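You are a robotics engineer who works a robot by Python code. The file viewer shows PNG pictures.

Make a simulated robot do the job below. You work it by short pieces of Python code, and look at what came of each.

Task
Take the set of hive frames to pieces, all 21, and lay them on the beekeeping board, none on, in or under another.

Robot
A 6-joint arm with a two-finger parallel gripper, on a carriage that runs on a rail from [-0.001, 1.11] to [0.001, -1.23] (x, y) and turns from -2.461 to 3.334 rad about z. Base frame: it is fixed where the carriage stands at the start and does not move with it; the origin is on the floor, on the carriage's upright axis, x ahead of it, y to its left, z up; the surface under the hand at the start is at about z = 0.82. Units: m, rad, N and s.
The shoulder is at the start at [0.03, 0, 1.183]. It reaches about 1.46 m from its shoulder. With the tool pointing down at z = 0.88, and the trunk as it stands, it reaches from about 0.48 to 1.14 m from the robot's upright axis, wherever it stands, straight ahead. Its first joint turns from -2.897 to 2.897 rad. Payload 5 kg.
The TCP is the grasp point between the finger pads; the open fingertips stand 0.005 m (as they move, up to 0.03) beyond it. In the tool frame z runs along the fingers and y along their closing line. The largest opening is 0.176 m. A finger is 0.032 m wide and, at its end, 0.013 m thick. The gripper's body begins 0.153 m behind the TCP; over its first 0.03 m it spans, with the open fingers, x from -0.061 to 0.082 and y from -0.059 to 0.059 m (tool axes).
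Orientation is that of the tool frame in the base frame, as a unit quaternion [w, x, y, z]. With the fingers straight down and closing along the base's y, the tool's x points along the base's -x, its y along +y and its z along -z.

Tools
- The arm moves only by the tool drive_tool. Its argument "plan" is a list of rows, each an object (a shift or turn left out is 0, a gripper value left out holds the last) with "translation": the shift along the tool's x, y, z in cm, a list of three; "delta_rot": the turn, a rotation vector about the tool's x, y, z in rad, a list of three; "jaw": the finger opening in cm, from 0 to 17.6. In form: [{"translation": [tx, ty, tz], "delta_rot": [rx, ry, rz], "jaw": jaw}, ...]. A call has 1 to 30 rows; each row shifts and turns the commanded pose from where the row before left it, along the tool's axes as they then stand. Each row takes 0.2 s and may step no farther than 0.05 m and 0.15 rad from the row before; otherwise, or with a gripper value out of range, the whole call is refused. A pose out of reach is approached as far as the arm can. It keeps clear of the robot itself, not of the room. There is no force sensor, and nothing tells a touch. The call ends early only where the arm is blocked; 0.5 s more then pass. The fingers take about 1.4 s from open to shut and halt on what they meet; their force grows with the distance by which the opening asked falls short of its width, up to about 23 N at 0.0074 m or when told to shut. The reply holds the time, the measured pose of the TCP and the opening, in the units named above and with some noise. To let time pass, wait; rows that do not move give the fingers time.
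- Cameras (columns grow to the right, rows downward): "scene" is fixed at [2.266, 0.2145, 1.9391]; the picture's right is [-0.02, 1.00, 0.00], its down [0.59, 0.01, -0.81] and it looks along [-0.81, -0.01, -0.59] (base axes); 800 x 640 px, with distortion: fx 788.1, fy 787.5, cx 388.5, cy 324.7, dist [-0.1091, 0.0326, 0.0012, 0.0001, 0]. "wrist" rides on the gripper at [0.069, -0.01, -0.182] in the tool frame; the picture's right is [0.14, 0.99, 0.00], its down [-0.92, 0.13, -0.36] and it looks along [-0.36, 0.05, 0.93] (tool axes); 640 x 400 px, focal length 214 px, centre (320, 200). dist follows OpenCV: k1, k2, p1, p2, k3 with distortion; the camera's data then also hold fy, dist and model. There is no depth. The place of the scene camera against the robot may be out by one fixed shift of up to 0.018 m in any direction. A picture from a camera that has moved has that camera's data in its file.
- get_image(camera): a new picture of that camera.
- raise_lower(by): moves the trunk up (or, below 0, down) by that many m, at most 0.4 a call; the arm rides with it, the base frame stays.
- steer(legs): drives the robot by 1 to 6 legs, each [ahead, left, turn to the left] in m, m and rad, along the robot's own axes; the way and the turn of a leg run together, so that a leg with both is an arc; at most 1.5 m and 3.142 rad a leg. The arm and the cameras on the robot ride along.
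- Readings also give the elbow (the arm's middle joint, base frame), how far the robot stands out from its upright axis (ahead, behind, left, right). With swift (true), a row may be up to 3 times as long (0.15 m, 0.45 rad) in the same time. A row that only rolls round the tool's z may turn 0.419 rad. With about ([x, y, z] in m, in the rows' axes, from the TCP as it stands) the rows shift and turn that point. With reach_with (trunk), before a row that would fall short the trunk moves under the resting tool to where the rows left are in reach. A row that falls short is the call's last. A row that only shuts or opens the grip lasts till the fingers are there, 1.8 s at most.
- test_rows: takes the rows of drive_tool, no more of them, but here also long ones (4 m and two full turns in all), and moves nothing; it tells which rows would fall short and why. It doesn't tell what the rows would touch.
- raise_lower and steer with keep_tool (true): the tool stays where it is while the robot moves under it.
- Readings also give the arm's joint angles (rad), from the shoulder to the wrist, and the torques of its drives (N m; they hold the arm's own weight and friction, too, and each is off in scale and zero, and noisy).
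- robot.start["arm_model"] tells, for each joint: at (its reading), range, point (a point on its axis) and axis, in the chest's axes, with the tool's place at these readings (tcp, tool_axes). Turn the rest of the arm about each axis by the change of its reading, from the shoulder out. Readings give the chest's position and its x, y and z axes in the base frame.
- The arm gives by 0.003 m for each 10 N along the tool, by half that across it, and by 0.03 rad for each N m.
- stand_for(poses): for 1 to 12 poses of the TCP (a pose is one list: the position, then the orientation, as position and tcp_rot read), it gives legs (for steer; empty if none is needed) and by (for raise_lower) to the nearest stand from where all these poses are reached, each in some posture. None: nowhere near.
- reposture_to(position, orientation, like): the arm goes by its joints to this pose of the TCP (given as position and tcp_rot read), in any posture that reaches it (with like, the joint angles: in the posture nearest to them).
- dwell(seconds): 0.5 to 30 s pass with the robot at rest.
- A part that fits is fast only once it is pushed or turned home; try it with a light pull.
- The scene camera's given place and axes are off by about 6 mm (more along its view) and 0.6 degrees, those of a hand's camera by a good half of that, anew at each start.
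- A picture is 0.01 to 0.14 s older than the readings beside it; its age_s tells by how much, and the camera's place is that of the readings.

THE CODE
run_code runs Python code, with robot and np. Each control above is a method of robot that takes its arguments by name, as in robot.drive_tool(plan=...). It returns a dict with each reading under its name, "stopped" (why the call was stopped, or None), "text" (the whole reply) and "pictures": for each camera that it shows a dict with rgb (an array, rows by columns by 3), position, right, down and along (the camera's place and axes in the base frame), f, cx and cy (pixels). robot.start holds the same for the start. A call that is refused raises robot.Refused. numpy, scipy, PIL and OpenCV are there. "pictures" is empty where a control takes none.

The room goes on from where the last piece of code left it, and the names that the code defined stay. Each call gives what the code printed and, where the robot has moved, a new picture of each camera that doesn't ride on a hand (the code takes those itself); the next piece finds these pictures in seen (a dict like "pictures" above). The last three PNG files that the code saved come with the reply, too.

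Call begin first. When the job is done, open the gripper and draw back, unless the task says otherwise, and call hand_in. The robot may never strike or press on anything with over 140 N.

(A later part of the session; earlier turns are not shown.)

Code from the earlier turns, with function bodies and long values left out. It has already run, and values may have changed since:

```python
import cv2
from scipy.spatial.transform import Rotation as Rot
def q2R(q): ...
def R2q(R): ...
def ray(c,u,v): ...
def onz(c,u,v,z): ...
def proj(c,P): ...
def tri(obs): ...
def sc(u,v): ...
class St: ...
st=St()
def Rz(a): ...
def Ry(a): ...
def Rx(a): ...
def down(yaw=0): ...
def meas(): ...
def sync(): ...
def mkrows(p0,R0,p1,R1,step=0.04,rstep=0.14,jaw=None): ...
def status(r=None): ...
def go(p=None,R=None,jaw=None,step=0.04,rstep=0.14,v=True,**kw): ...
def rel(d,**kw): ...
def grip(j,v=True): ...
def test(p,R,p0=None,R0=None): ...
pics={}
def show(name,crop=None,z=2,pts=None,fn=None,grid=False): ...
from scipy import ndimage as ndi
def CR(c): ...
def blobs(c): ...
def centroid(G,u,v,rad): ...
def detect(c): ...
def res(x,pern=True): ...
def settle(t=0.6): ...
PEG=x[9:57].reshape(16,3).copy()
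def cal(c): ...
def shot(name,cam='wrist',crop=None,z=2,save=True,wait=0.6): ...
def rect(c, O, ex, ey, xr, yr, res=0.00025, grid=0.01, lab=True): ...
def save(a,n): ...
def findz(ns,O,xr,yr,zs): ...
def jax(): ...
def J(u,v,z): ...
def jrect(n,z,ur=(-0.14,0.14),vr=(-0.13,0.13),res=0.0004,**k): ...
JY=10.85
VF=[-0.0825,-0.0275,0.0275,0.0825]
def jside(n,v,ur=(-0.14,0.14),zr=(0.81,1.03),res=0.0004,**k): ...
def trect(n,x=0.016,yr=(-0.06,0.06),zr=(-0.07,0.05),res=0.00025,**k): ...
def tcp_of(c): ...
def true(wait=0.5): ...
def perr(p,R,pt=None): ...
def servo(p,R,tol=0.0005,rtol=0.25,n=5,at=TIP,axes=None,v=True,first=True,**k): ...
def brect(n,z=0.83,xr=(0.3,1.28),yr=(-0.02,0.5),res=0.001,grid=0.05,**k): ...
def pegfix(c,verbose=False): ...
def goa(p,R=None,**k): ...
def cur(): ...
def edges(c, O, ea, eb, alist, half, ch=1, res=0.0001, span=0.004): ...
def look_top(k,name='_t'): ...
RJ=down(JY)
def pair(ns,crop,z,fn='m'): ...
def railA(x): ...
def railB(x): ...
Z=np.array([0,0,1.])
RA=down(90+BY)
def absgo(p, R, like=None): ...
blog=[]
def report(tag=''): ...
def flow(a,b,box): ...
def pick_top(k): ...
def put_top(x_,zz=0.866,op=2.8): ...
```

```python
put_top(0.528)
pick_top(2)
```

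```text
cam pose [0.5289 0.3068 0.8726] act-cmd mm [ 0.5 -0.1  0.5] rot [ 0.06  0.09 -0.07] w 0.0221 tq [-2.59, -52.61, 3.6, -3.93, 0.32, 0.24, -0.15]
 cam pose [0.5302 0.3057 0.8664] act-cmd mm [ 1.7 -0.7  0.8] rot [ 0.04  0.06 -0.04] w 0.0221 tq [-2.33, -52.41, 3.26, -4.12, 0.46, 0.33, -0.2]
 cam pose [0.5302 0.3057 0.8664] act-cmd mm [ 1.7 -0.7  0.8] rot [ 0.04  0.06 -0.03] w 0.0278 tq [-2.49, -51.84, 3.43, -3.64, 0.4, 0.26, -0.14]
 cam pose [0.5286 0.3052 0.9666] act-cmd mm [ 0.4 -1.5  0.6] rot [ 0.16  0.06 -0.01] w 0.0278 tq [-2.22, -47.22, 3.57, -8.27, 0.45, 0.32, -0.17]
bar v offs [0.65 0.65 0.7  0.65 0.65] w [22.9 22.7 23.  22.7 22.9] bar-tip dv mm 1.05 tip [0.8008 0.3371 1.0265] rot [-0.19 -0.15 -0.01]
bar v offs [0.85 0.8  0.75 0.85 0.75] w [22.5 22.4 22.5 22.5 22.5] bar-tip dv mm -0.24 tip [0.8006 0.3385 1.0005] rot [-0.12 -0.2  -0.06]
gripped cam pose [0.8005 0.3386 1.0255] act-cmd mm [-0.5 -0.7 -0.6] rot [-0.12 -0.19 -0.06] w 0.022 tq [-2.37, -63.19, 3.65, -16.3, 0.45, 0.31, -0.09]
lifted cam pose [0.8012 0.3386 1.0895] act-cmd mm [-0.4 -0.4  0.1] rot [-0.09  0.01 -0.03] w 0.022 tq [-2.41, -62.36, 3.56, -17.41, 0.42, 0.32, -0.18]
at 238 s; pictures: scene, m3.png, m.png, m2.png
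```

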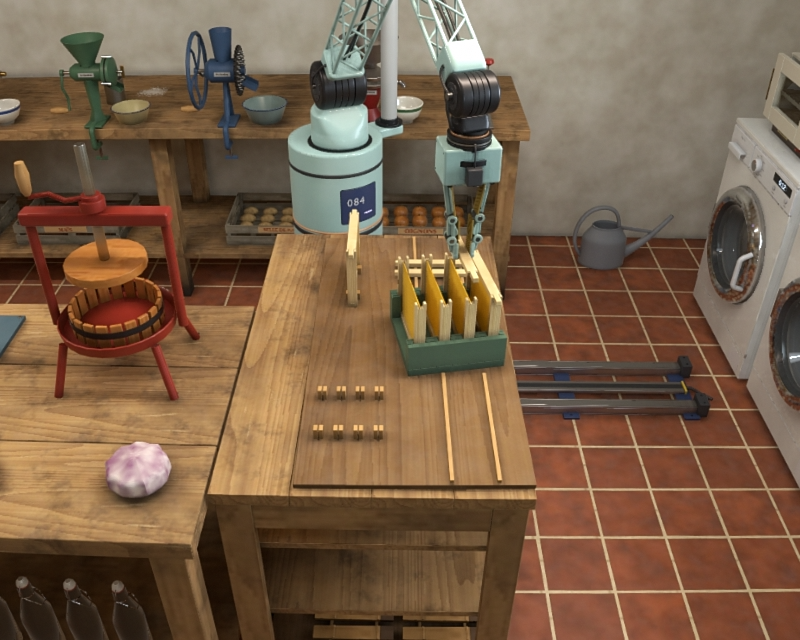

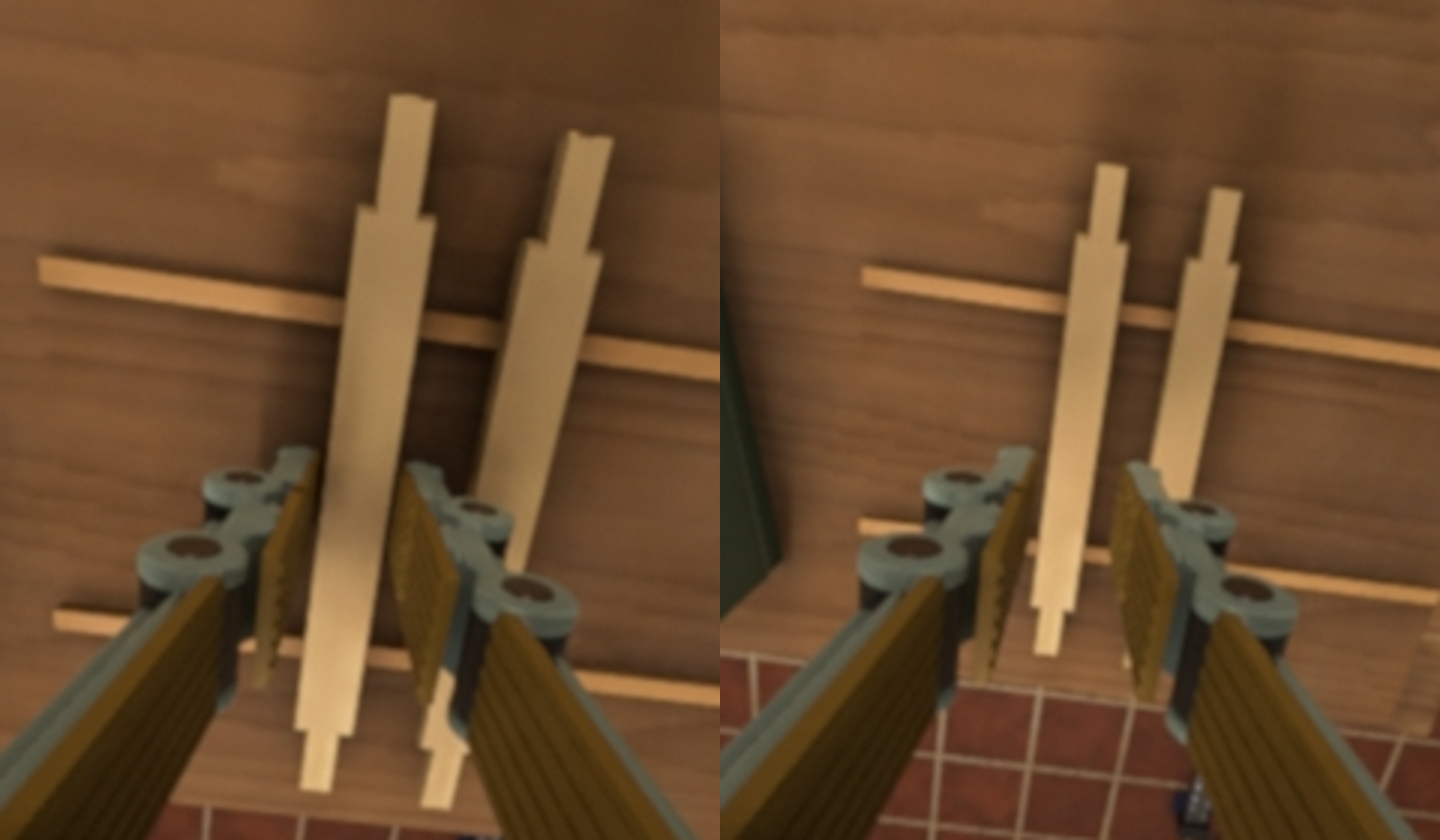

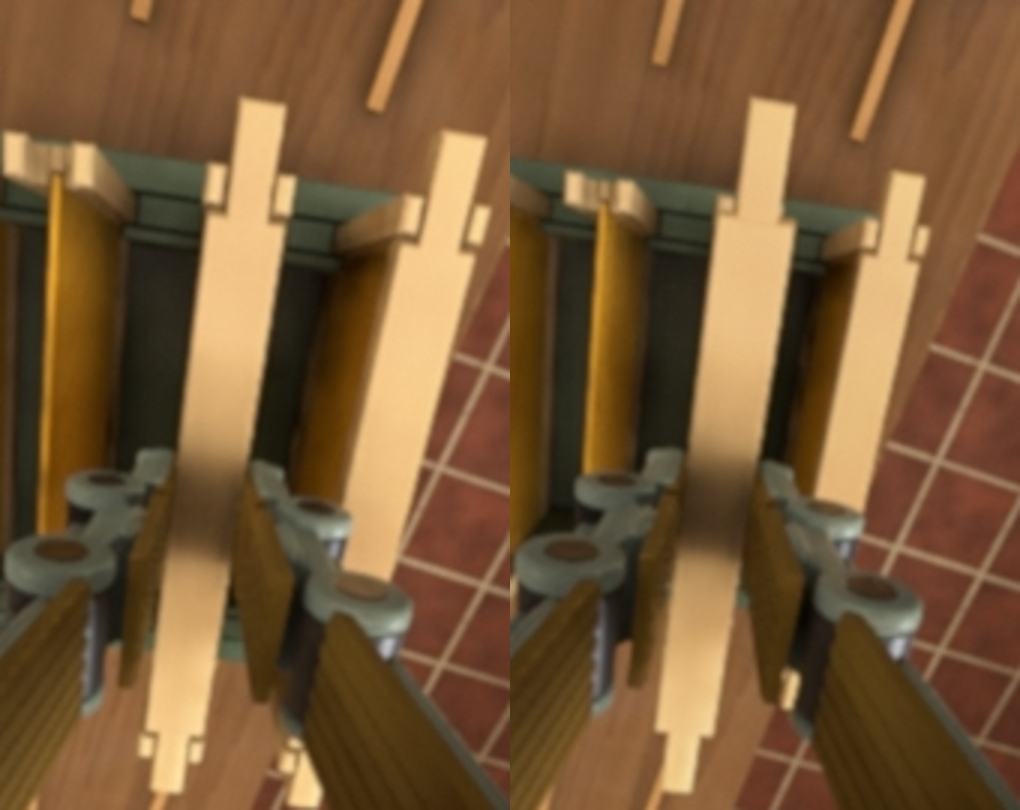

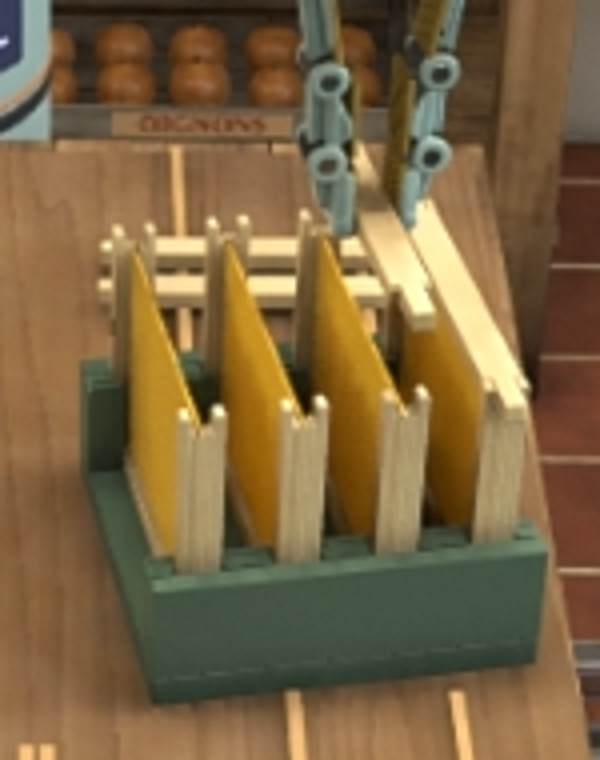

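```python
put_top(0.570)
pick_top(3)
```

```text
cam pose [0.5702 0.3062 0.8738] act-cmd mm [ 0.2 -1.   1.4] rot [ 0.05 -0.14 -0.18] w 0.022 tq [-2.41, -54.21, 3.71, -5.52, 0.39, 0.31, -0.16]
 cam pose [0.5711 0.3064 0.8674] act-cmd mm [ 0.7 -0.6  1.8] rot [ 0.07 -0.16 -0.19] w 0.022 tq [-2.26, -54.39, 3.56, -5.24, 0.36, 0.29, -0.12]
 cam pose [0.5711 0.3064 0.867 ] act-cmd mm [ 0.7 -0.6  1.3] rot [ 0.07 -0.16 -0.19] w 0.0276 tq [-2.37, -54.33, 3.82, -5.15, 0.3, 0.22, -0.12]
 cam pose [0.5693 0.3054 0.9673] act-cmd mm [-0.6 -1.3  1.6] rot [ 0.03 -0.11 -0.28] w 0.0281 tq [-2.42, -49.81, 3.87, -9.36, 0.39, 0.3, -0.25]
bar v offs [-0.4  -0.25 -0.3  -0.3   0.1 ] w [22.6 22.7 22.6 22.8 23.4] bar-tip dv mm 0.42 tip [0.7908 0.3909 1.0262] rot [ 0.04 -0.06  0.04]
bar v offs [-0.2  -0.15 -0.2  -0.15  0.  ] w [22.4 22.5 22.4 22.5 22.8] bar-tip dv mm 0.34 tip [0.7888 0.3907 1.0022] rot [ 0.05  0.04 -0.09]
gripped cam pose [0.7888 0.3907 1.0271] act-cmd mm [-1.3 -1.3  0.1] rot [ 0.05  0.04 -0.08] w 0.022 tq [-2.67, -64.75, 3.72, -16.18, 0.32, 0.14, -0.11]
lifted cam pose [0.7891 0.3915 1.0899] act-cmd mm [-0.9 -0.9  0.6] rot [ 0.21  0.08 -0.11] w 0.022 tq [-2.42, -63.21, 3.73, -17.4, 0.41, 0.23, -0.13]
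at 260 s; pictures: scene, m3.png, m.png, m2.png
```

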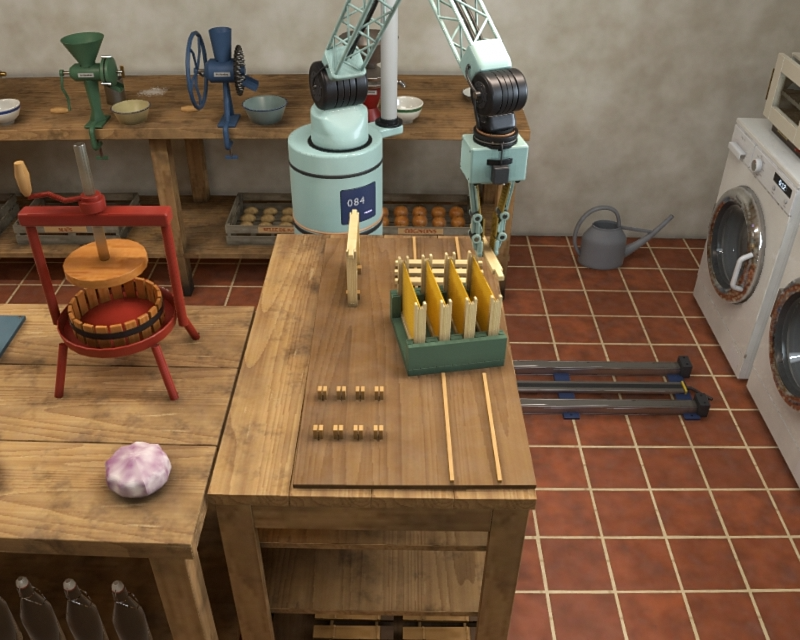

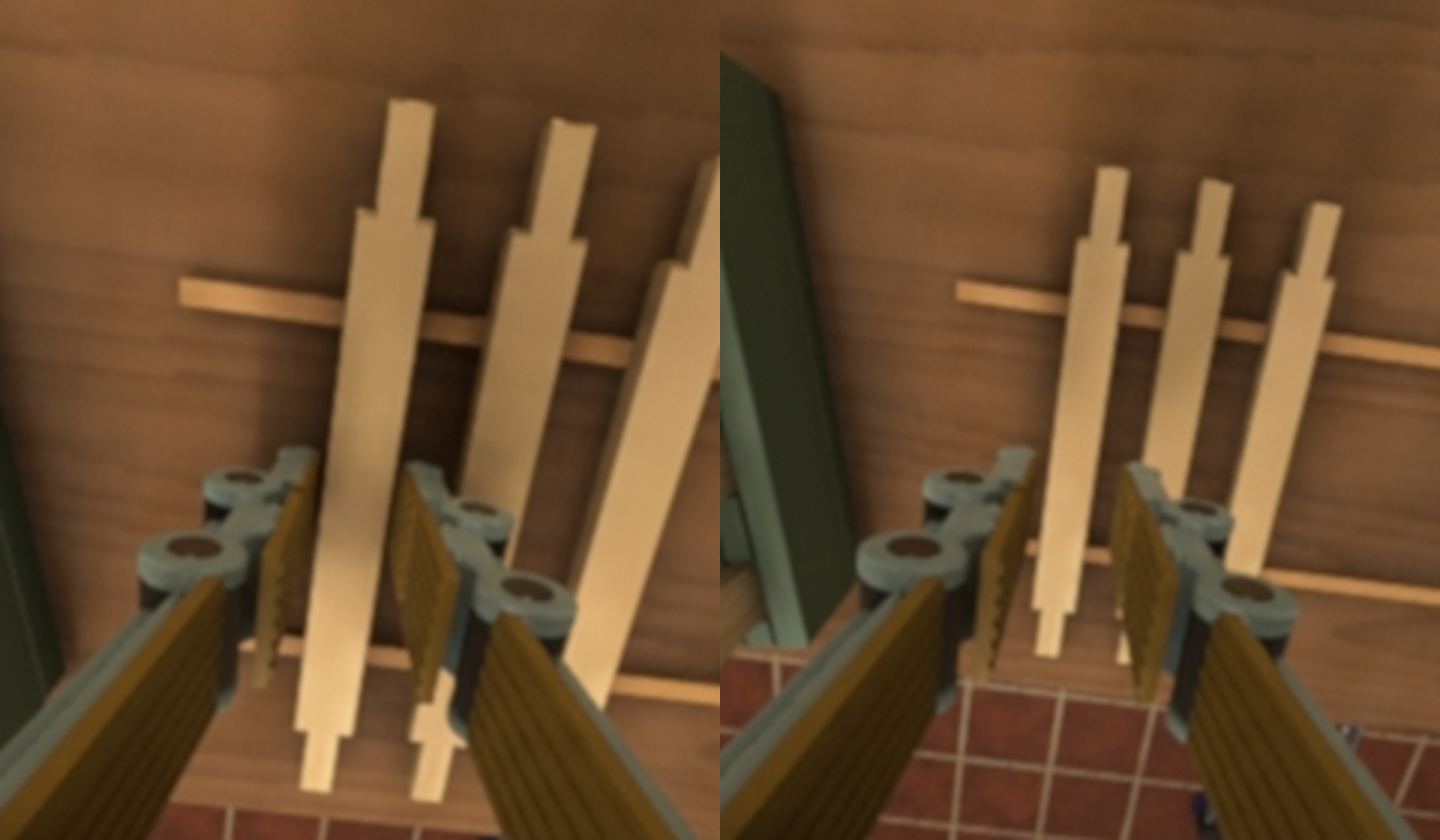

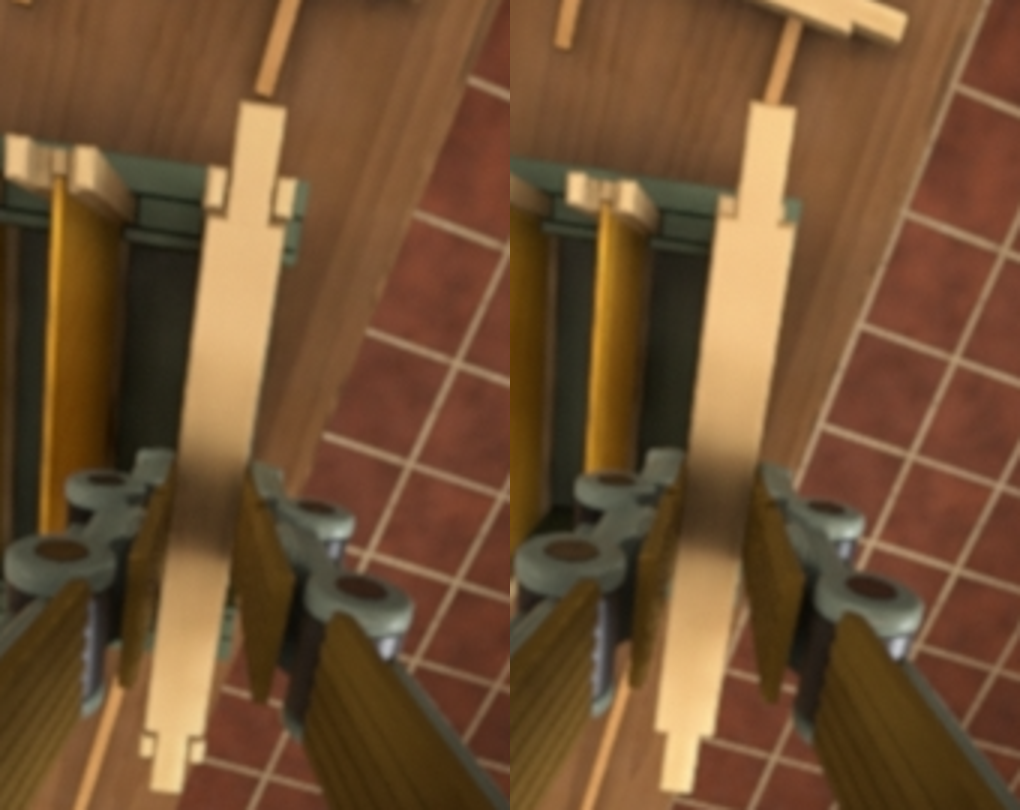

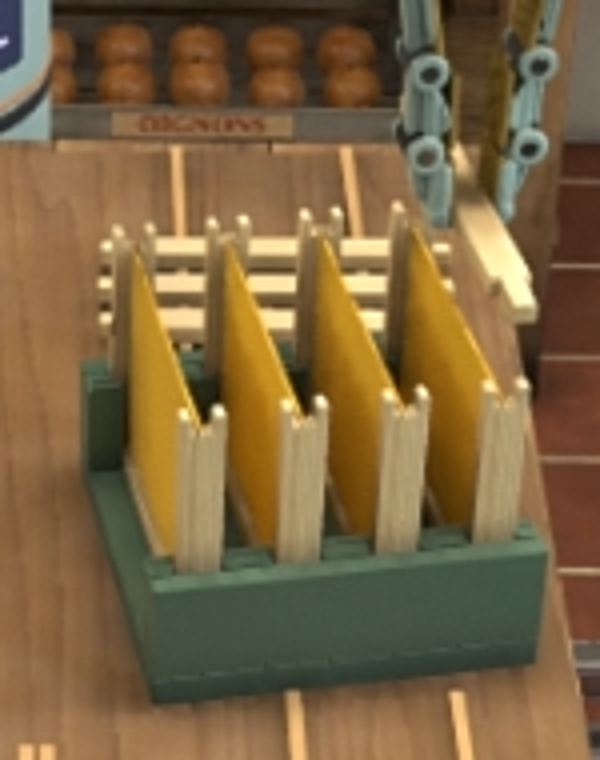

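```python
put_top(0.612)
goa([0.612,0.306,1.09],v=False)
goa(J(0,VF[0],1.09),RJ,jaw=4.0,v=False)
goa(J(0,VF[0],1.045),RJ,v=False)
c=shot('h0',crop=(220,10,460,300),z=4)
save(np.concatenate([jrect('h0',z,ur=(-0.11,0.11),vr=(-0.10,-0.01),res=0.0002) for z in (0.998,1.002)],1),'m')
```

```text
cam pose [0.6125 0.3078 0.8724] act-cmd mm [-0.  -0.4  0.8] rot [-0.02  0.06 -0.04] w 0.022 tq [-2.18, -56.15, 3.62, -6.77, 0.29, 0.22, -0.14]
 cam pose [0.6123 0.3062 0.8681] act-cmd mm [-0.4 -1.8  2.2] rot [-0.19  0.02 -0.13] w 0.022 tq [-1.91, -56.17, 3.59, -6.85, 0.4, 0.25, -0.08]
 cam pose [0.6129 0.3064 0.8672] act-cmd mm [ 0.3 -1.4  1.9] rot [-0.17  0.02 -0.22] w 0.0281 tq [-2.42, -56.4, 3.87, -6.54, 0.35, 0.27, -0.13]
 cam pose [0.6131 0.3064 0.9679] act-cmd mm [ 0.9 -1.3  1.7] rot [-0.02  0.03 -0.19] w 0.0281 tq [-2.39, -52.09, 3.68, -10.5, 0.45, 0.35, -0.17]
at 276 s; pictures: scene, m3.png, h0.png, m.png
```

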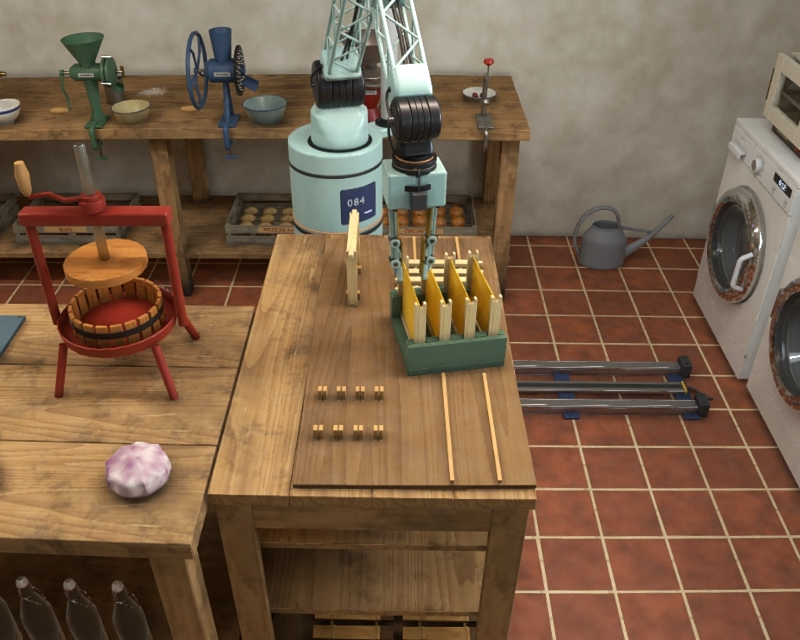

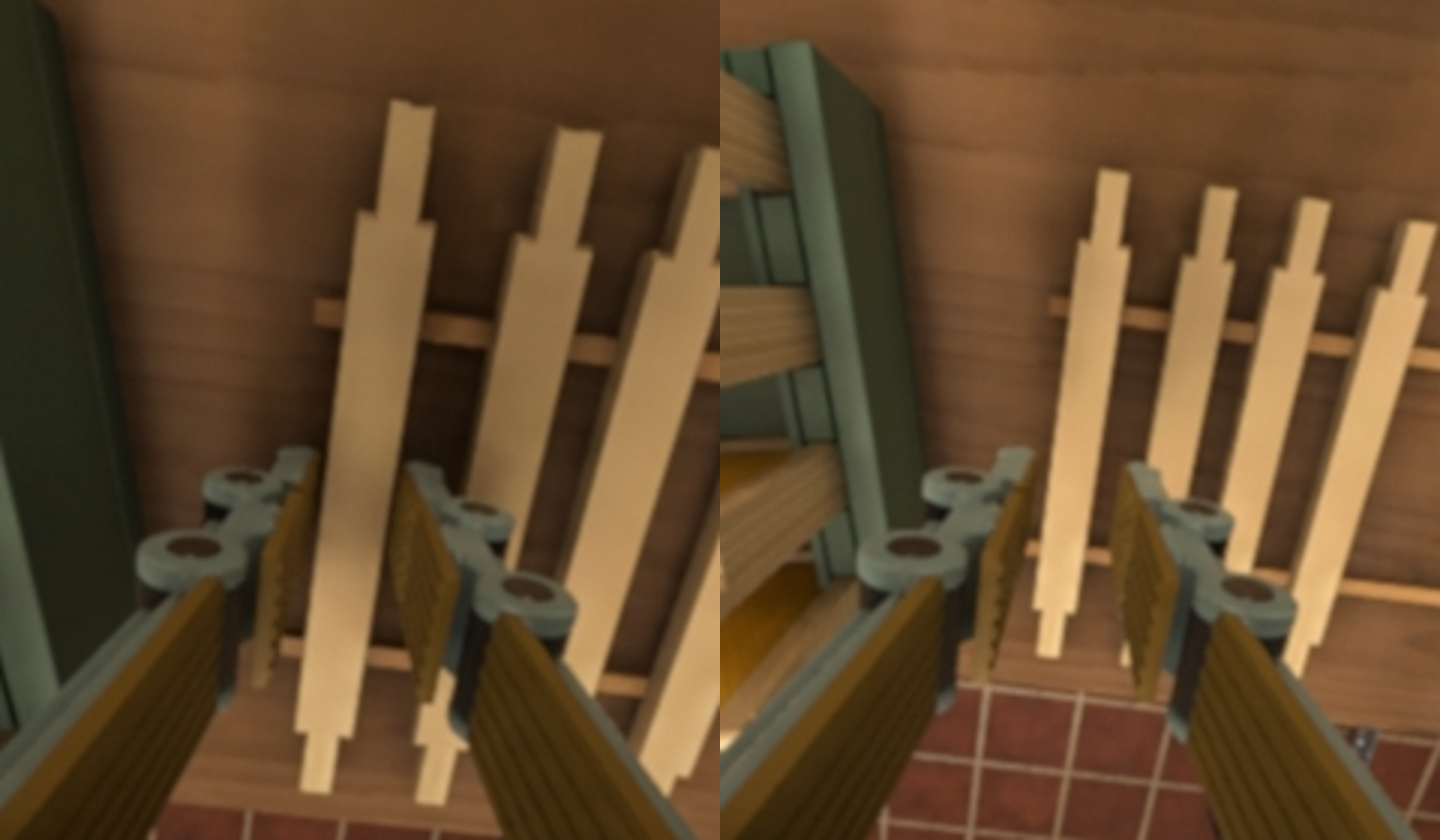

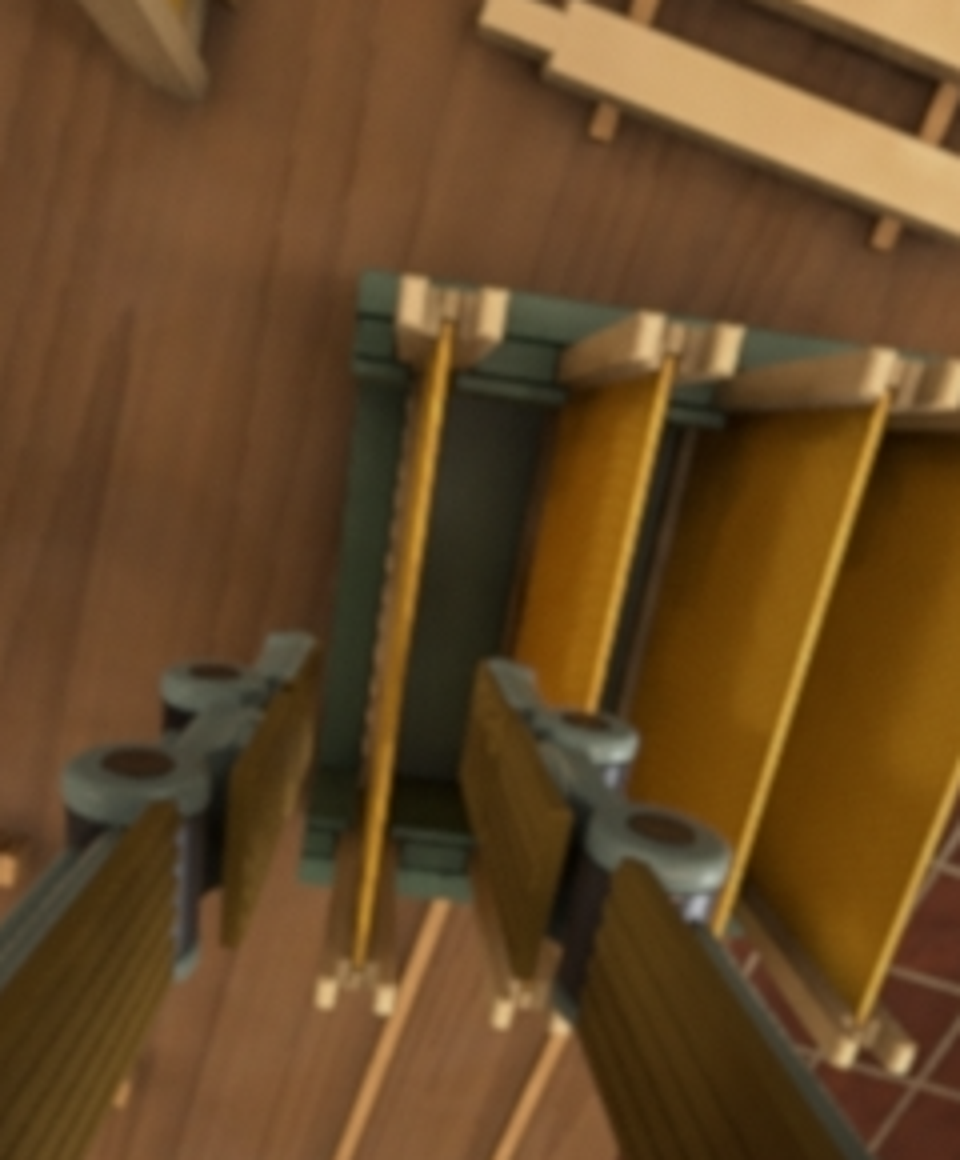

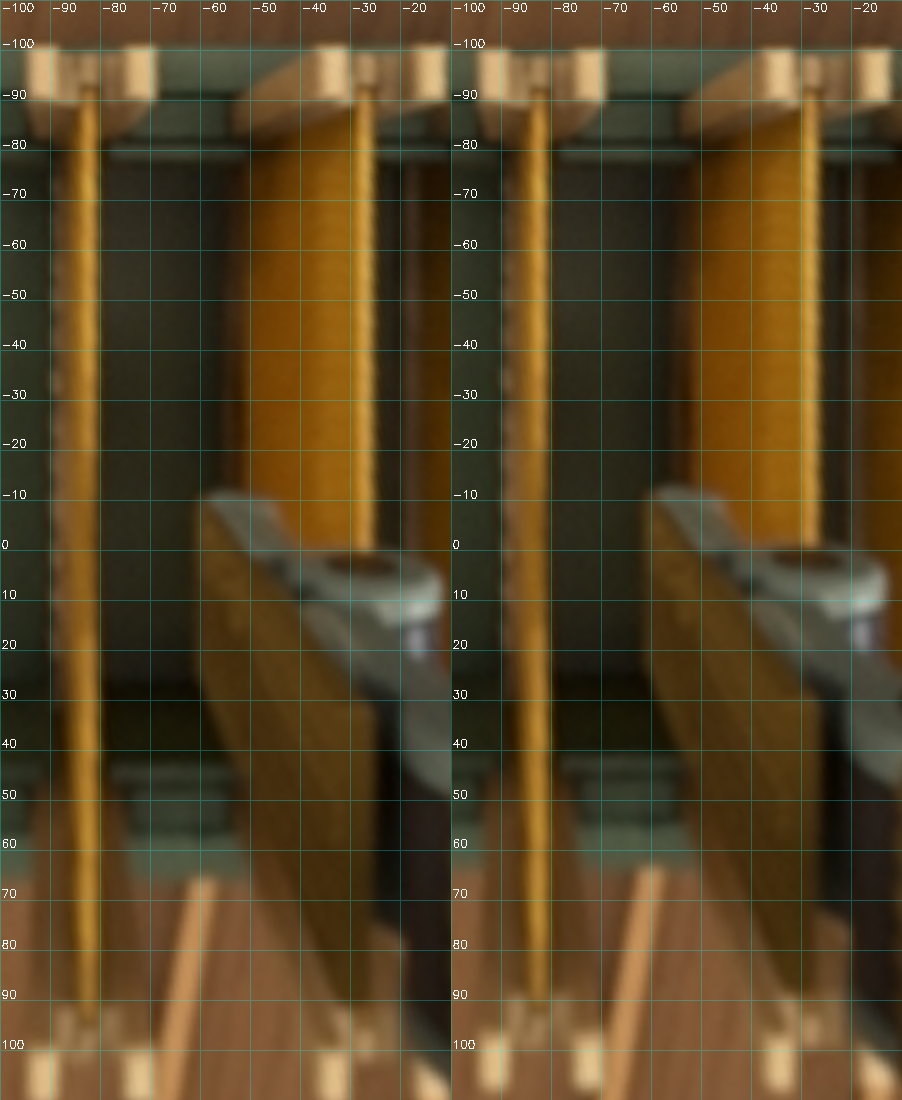

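```python
def ridge(c,O,ea,eb,alist,span=0.005,res=0.0001):
    out=[]
    for a in alist:
        im=rect(c,np.array(O)+a*np.array(ea),eb,ea,(-span,span),(-0.004,0.004),res,grid=0).astype(float)[:,:,1].mean(0)
        im=ndi.gaussian_filter1d(im,3);bs=-span+np.arange(len(im))*res
        out.append((a,bs[np.argmax(im)]))
    return np.array(out)
def look_sheet(k):
    c=shot('_t',save=False);eu,ev=jax();pa,Ra=tcp_of(c)
    e=ridge(c,J(0,VF[k],0.998),eu,ev,[-0.08,-0.065,-0.05,-0.035,0.05,0.065,0.08])
    sl,ic=np.polyfit(e[:,0],e[:,1],1); tip=pa+Ra@[0,0,0.02]
    dv=(J(0,VF[k]+ic,0)-tip)@ev; dyaw=JY+np.degrees(sl)-np.degrees(np.arctan2(-Ra[1,0],-Ra[0,0]))
    print('sheet v',np.round(e[:,1]*1000,2),'dv',round(dv*1000,2),'dyaw',round(dyaw,2),'tip',tip)
    return dv
ZS=1.003
def pick_sheet1(k):
    eu,ev=jax()
    goa(J(0,VF[k],1.045),RJ,jaw=1.6,v=False); settle(0.6)
    dv=look_sheet(k); assert abs(dv)<0.003
    goa(J(0,VF[k]+dv,ZS),RJ,step=0.012,v=False)
    dv=look_sheet(k)
    if abs(dv)>0.0007: rel(ev*dv,v=False); look_sheet(k)
    grip(0,v=False); pics['t0']=report('gripped'); shot('s0',cam='scene',save=False,wait=0)
    rel([0,0,0.012],step=0.002,v=False)
    pics['t1']=report('lifted'); shot('s1',cam='scene',save=False,wait=0)
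    pair(['t0','t1'],(250,20,420,290),4)
    pair(['s0','s1'],(370,200,520,390),4,'m2')
pick_sheet1(0)
save(np.concatenate([rect(pics[n],[1.011,0,0.855],[0,1,0],[1,0,0],(0.02,0.19),(-0.015,0.015),0.000125,grid=0.005) for n in ('k7','k2','k8')],0),'m3')
```

```text
sheet v [ 0.1  0.   0.   0.  -0.1  0.   0.1] dv 0.85 dyaw 0.07 tip [0.8224 0.2288 1.0261]
sheet v [-0.8 -0.8 -0.9 -0.9 -0.9 -0.9 -0.7] dv 0.16 dyaw 0.07 tip [0.8213 0.2284 0.9844]
gripped cam pose [0.8214 0.2285 1.0043] act-cmd mm [ 0.2 -1.7  1.3] rot [-0.2   0.16 -0.05] w 0.0019 tq [-2.6, -63.01, 3.64, -15.44, 0.29, 0.29, -0.13]
lifted cam pose [0.8219 0.2305 1.0168] act-cmd mm [ 0.  -0.4  1.4] rot [-0.15  0.21 -0.08] w 0.0019 tq [-2.5, -62.77, 3.22, -15.64, 0.43, 0.21, -0.15]
at 283 s; pictures: scene, m.png, m2.png, m3.png
```

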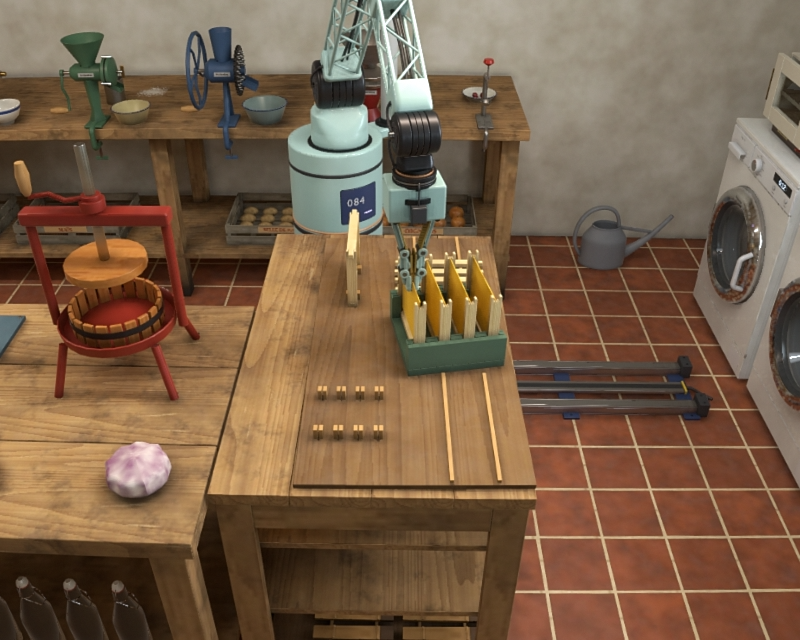

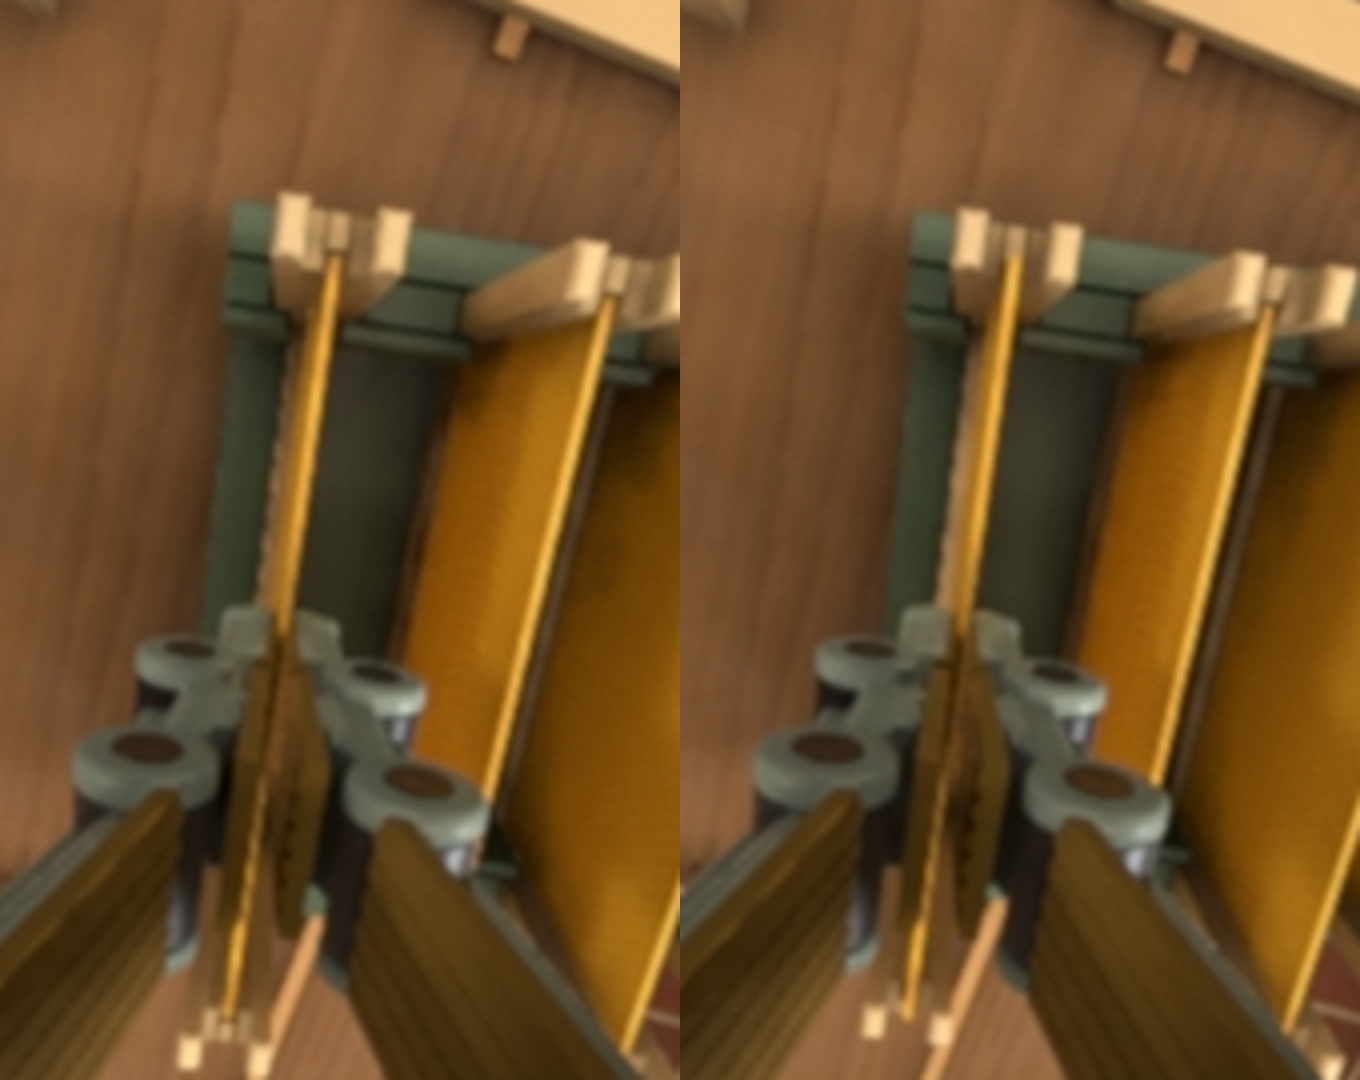

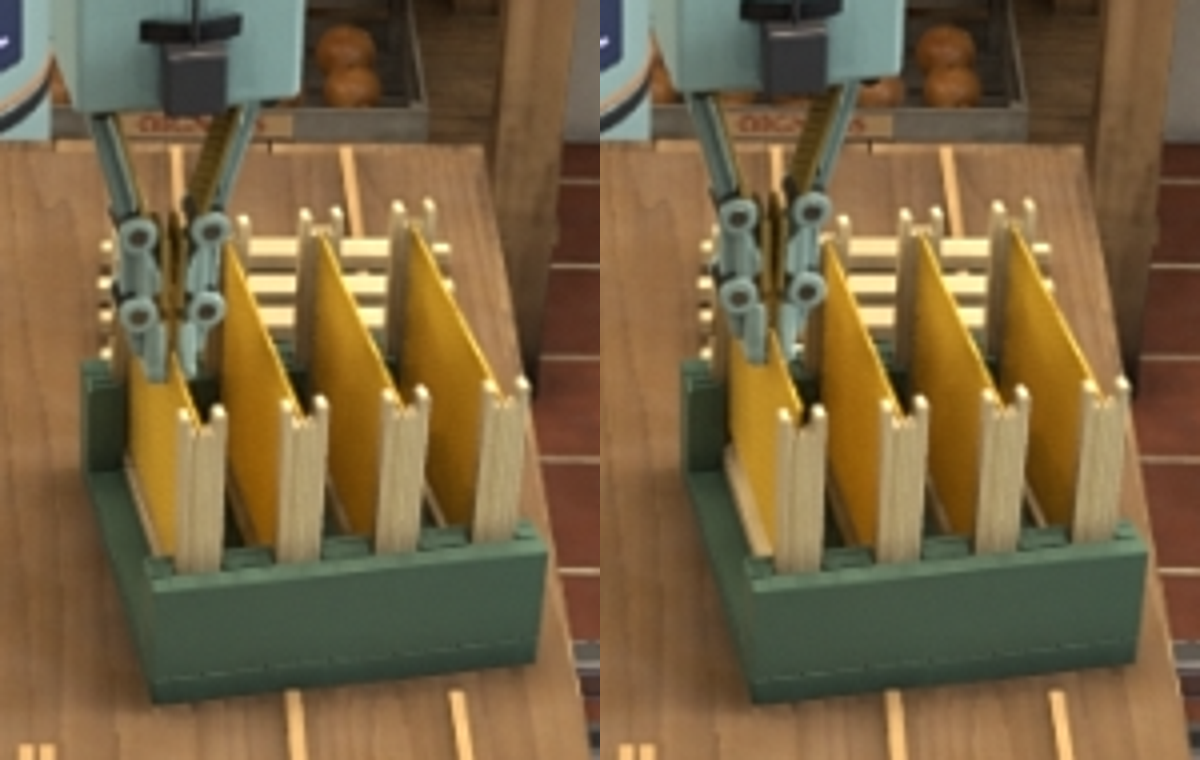

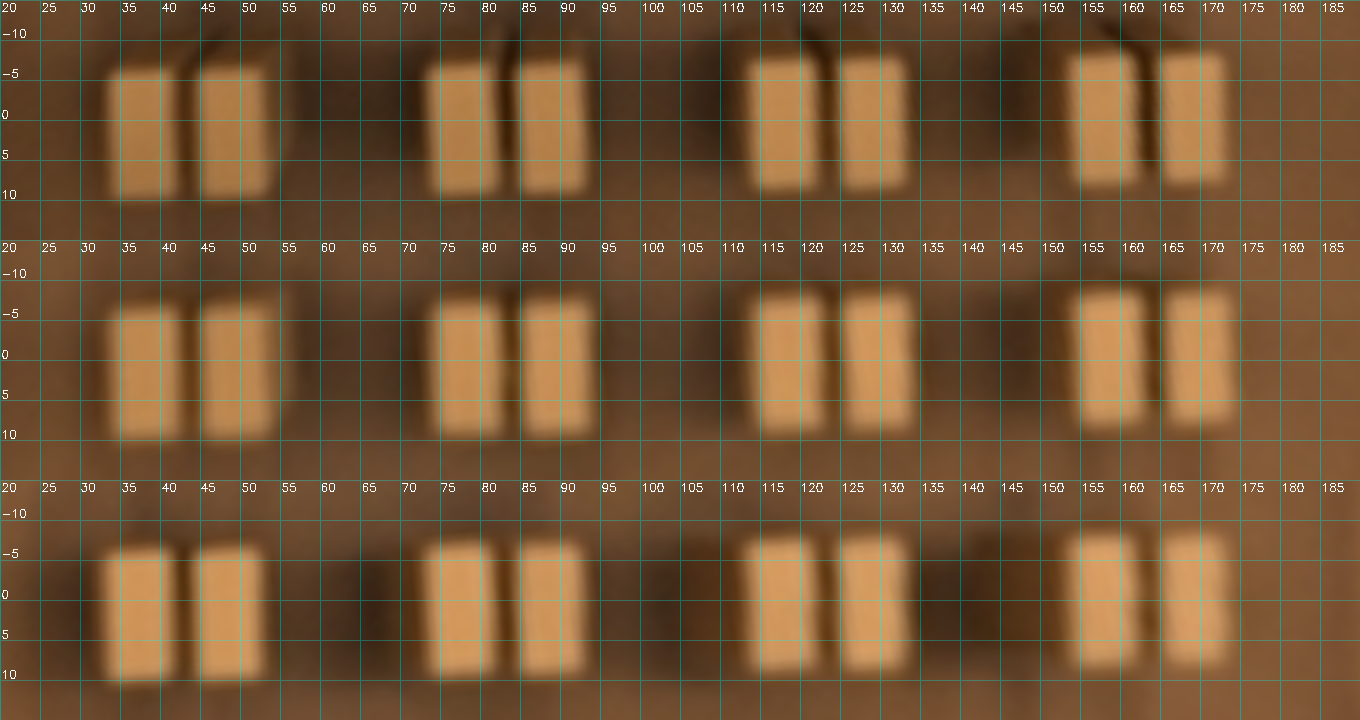

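```python
rel([0,0,0.03],step=0.005,v=False)
pics['t2']=report('lifted'); shot('s2',cam='scene',save=False,wait=0)
pair(['s0','s1','s2'],(380,230,460,390),6,'m2')
```

```text
lifted cam pose [0.822  0.2296 1.0448] act-cmd mm [ 0.6 -0.9  0.3] rot [-0.25  0.22 -0.09] w 0.0019 tq [-2.31, -62.12, 3.85, -15.89, 0.4, 0.28, -0.16]
at 285 s; pictures: scene, m2.png
```

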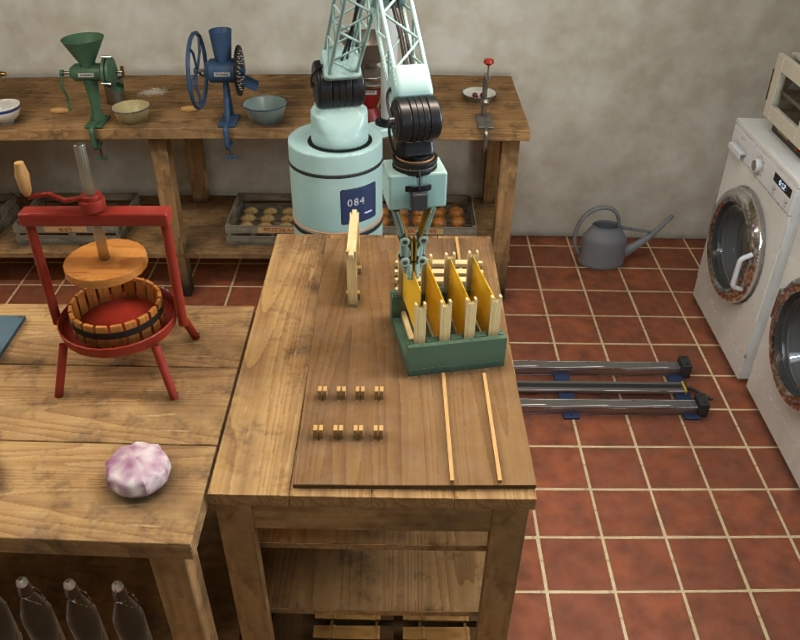

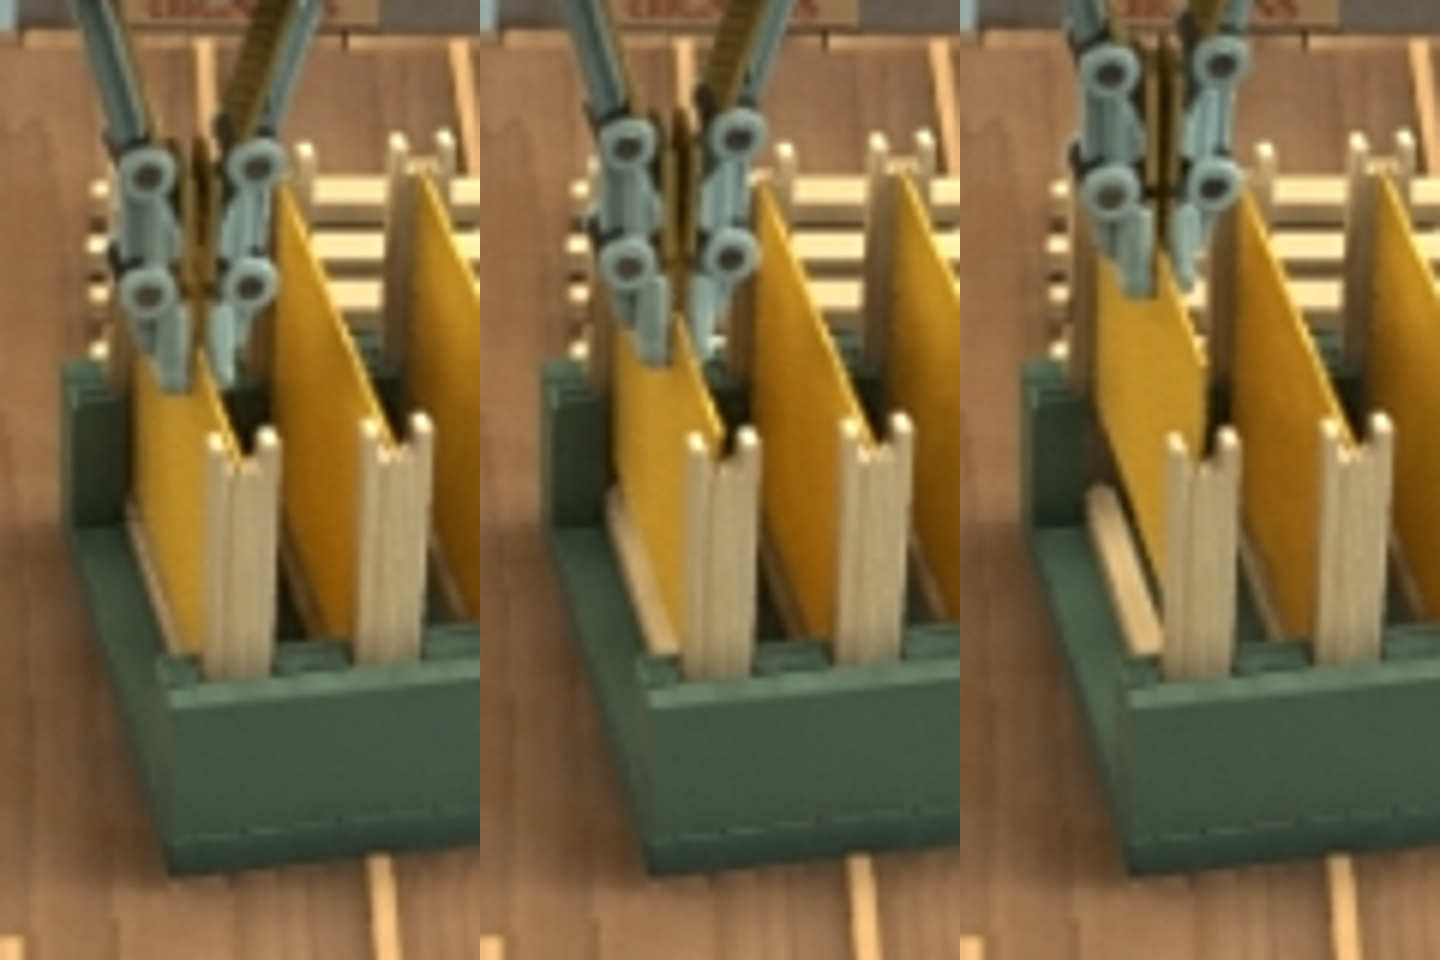

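```python
rel([0,0,0.06],step=0.006,v=False); report(); shot('s1',cam='scene',save=False,wait=0)
rel([0,0,0.075],step=0.008,v=False); report(); shot('s2',cam='scene',save=False,wait=0)
pair(['s1','s2'],(370,170,520,390),4,'m2')
SL=[(PEG[2*i]+PEG[2*i+1]+PEG[8+2*i]+PEG[9+2*i])/4 for i in range(4)]
SY=np.degrees(np.arctan2(*(PEG[8:].mean(0)-PEG[:8].mean(0))[[1,0]]));print(SL,SY)
```

```text
cam pose [0.8225 0.2293 1.1069] act-cmd mm [ 0.1 -0.8  1.5] rot [-0.2   0.24 -0.06] w 0.0019 tq [-2.79, -61.02, 3.82, -17.3, 0.34, 0.2, -0.12]
 cam pose [0.821  0.2298 1.1828] act-cmd mm [-0.8 -0.6  2.7] rot [-0.25  0.35 -0.17] w 0.0019 tq [-2.59, -59.22, 3.41, -18.83, 0.47, 0.39, -0.18]
[array([1.0726, 0.0443, 0.8549]), array([1.0721, 0.0845, 0.8549]), array([1.0714, 0.1247, 0.8549]), array([1.0707, 0.1649, 0.8551])] 0.8870566998316459
at 291 s; pictures: scene, m2.png
```

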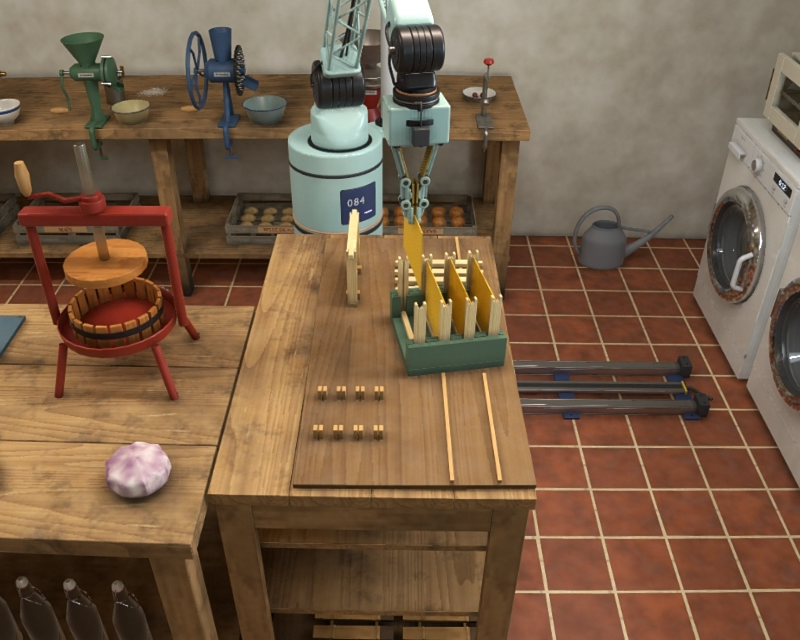

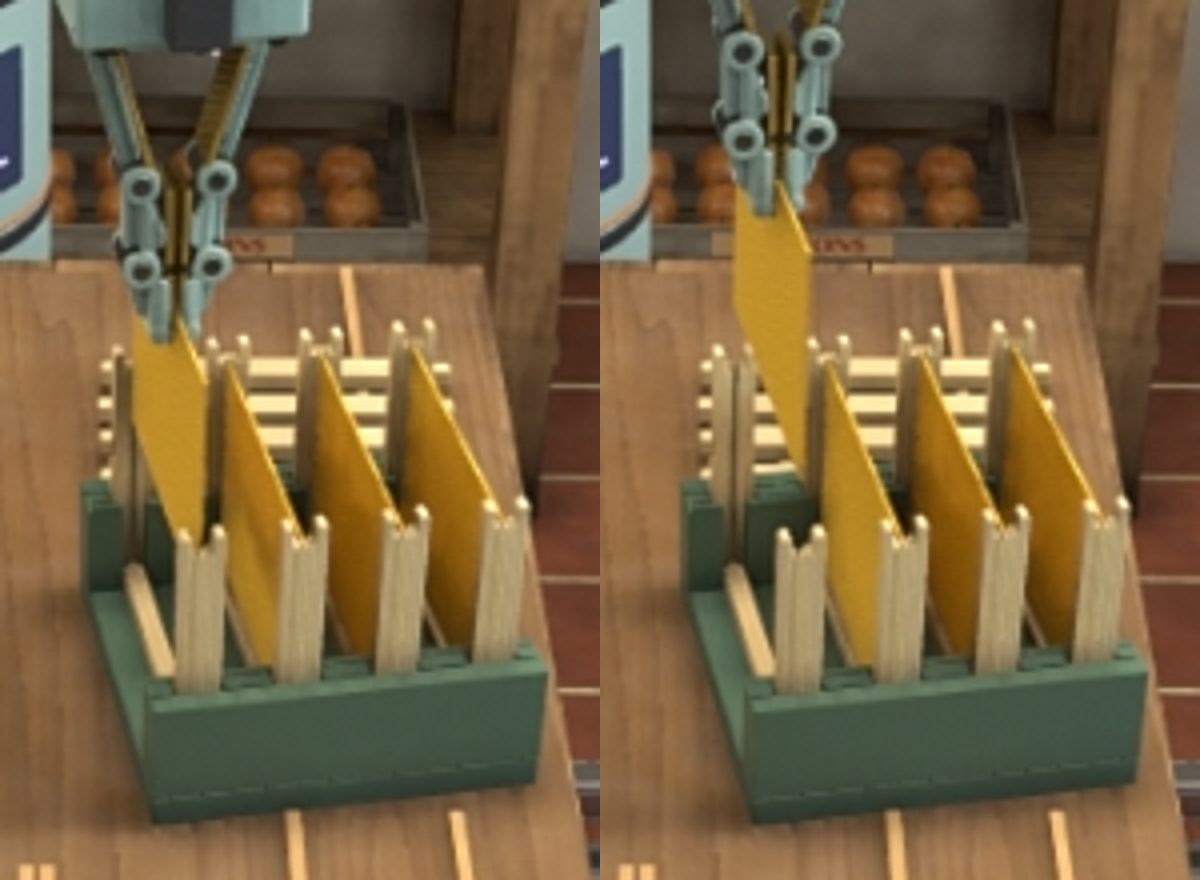

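```python
RS=down(SY)
BIAS=np.array([0,-0.0008,0.001])
def slotp(i,z,dy=0): return np.array([SL[i][0],SL[i][1]+dy,z])
def to_slot(i):
    goa([0.86,0.12,1.18],RS,v=False)
    goa([0.92,0.11,1.08],RS,v=False)
    goa(slotp(i,1.04),RS,v=False)
    goa(slotp(i,1.01),RS,step=0.008,v=False)
to_slot(3)
c=report();pics['u0']=c
show('u0',crop=(200,40,440,300),z=5,pts=PEG)
print([k for k,q in detect(c)]);print(pegfix(c,True))
```

```text
cam pose [1.071  0.1642 1.01  ] act-cmd mm [-0.1 -0.6  1.2] rot [ 0.11 -0.12 -0.22] w 0.0019 tq [-2.3, -80.02, 3.32, -20.2, 0.42, 0.2, -0.13]
[0, 1, 2, 3, 4, 5, 8, 9, 10, 11]
10 [ 0.3962 -0.191   0.6089  1.1017  1.3349  0.7178] 0.09050770307073883
(array([1.0721, 0.1656, 1.0107]), array([[-0.9999, -0.0123,  0.0024],
       [-0.0123,  0.9999,  0.0024],
       [-0.0024,  0.0023, -1.    ]]), 10)
at 296 s; pictures: scene, u0.png
```

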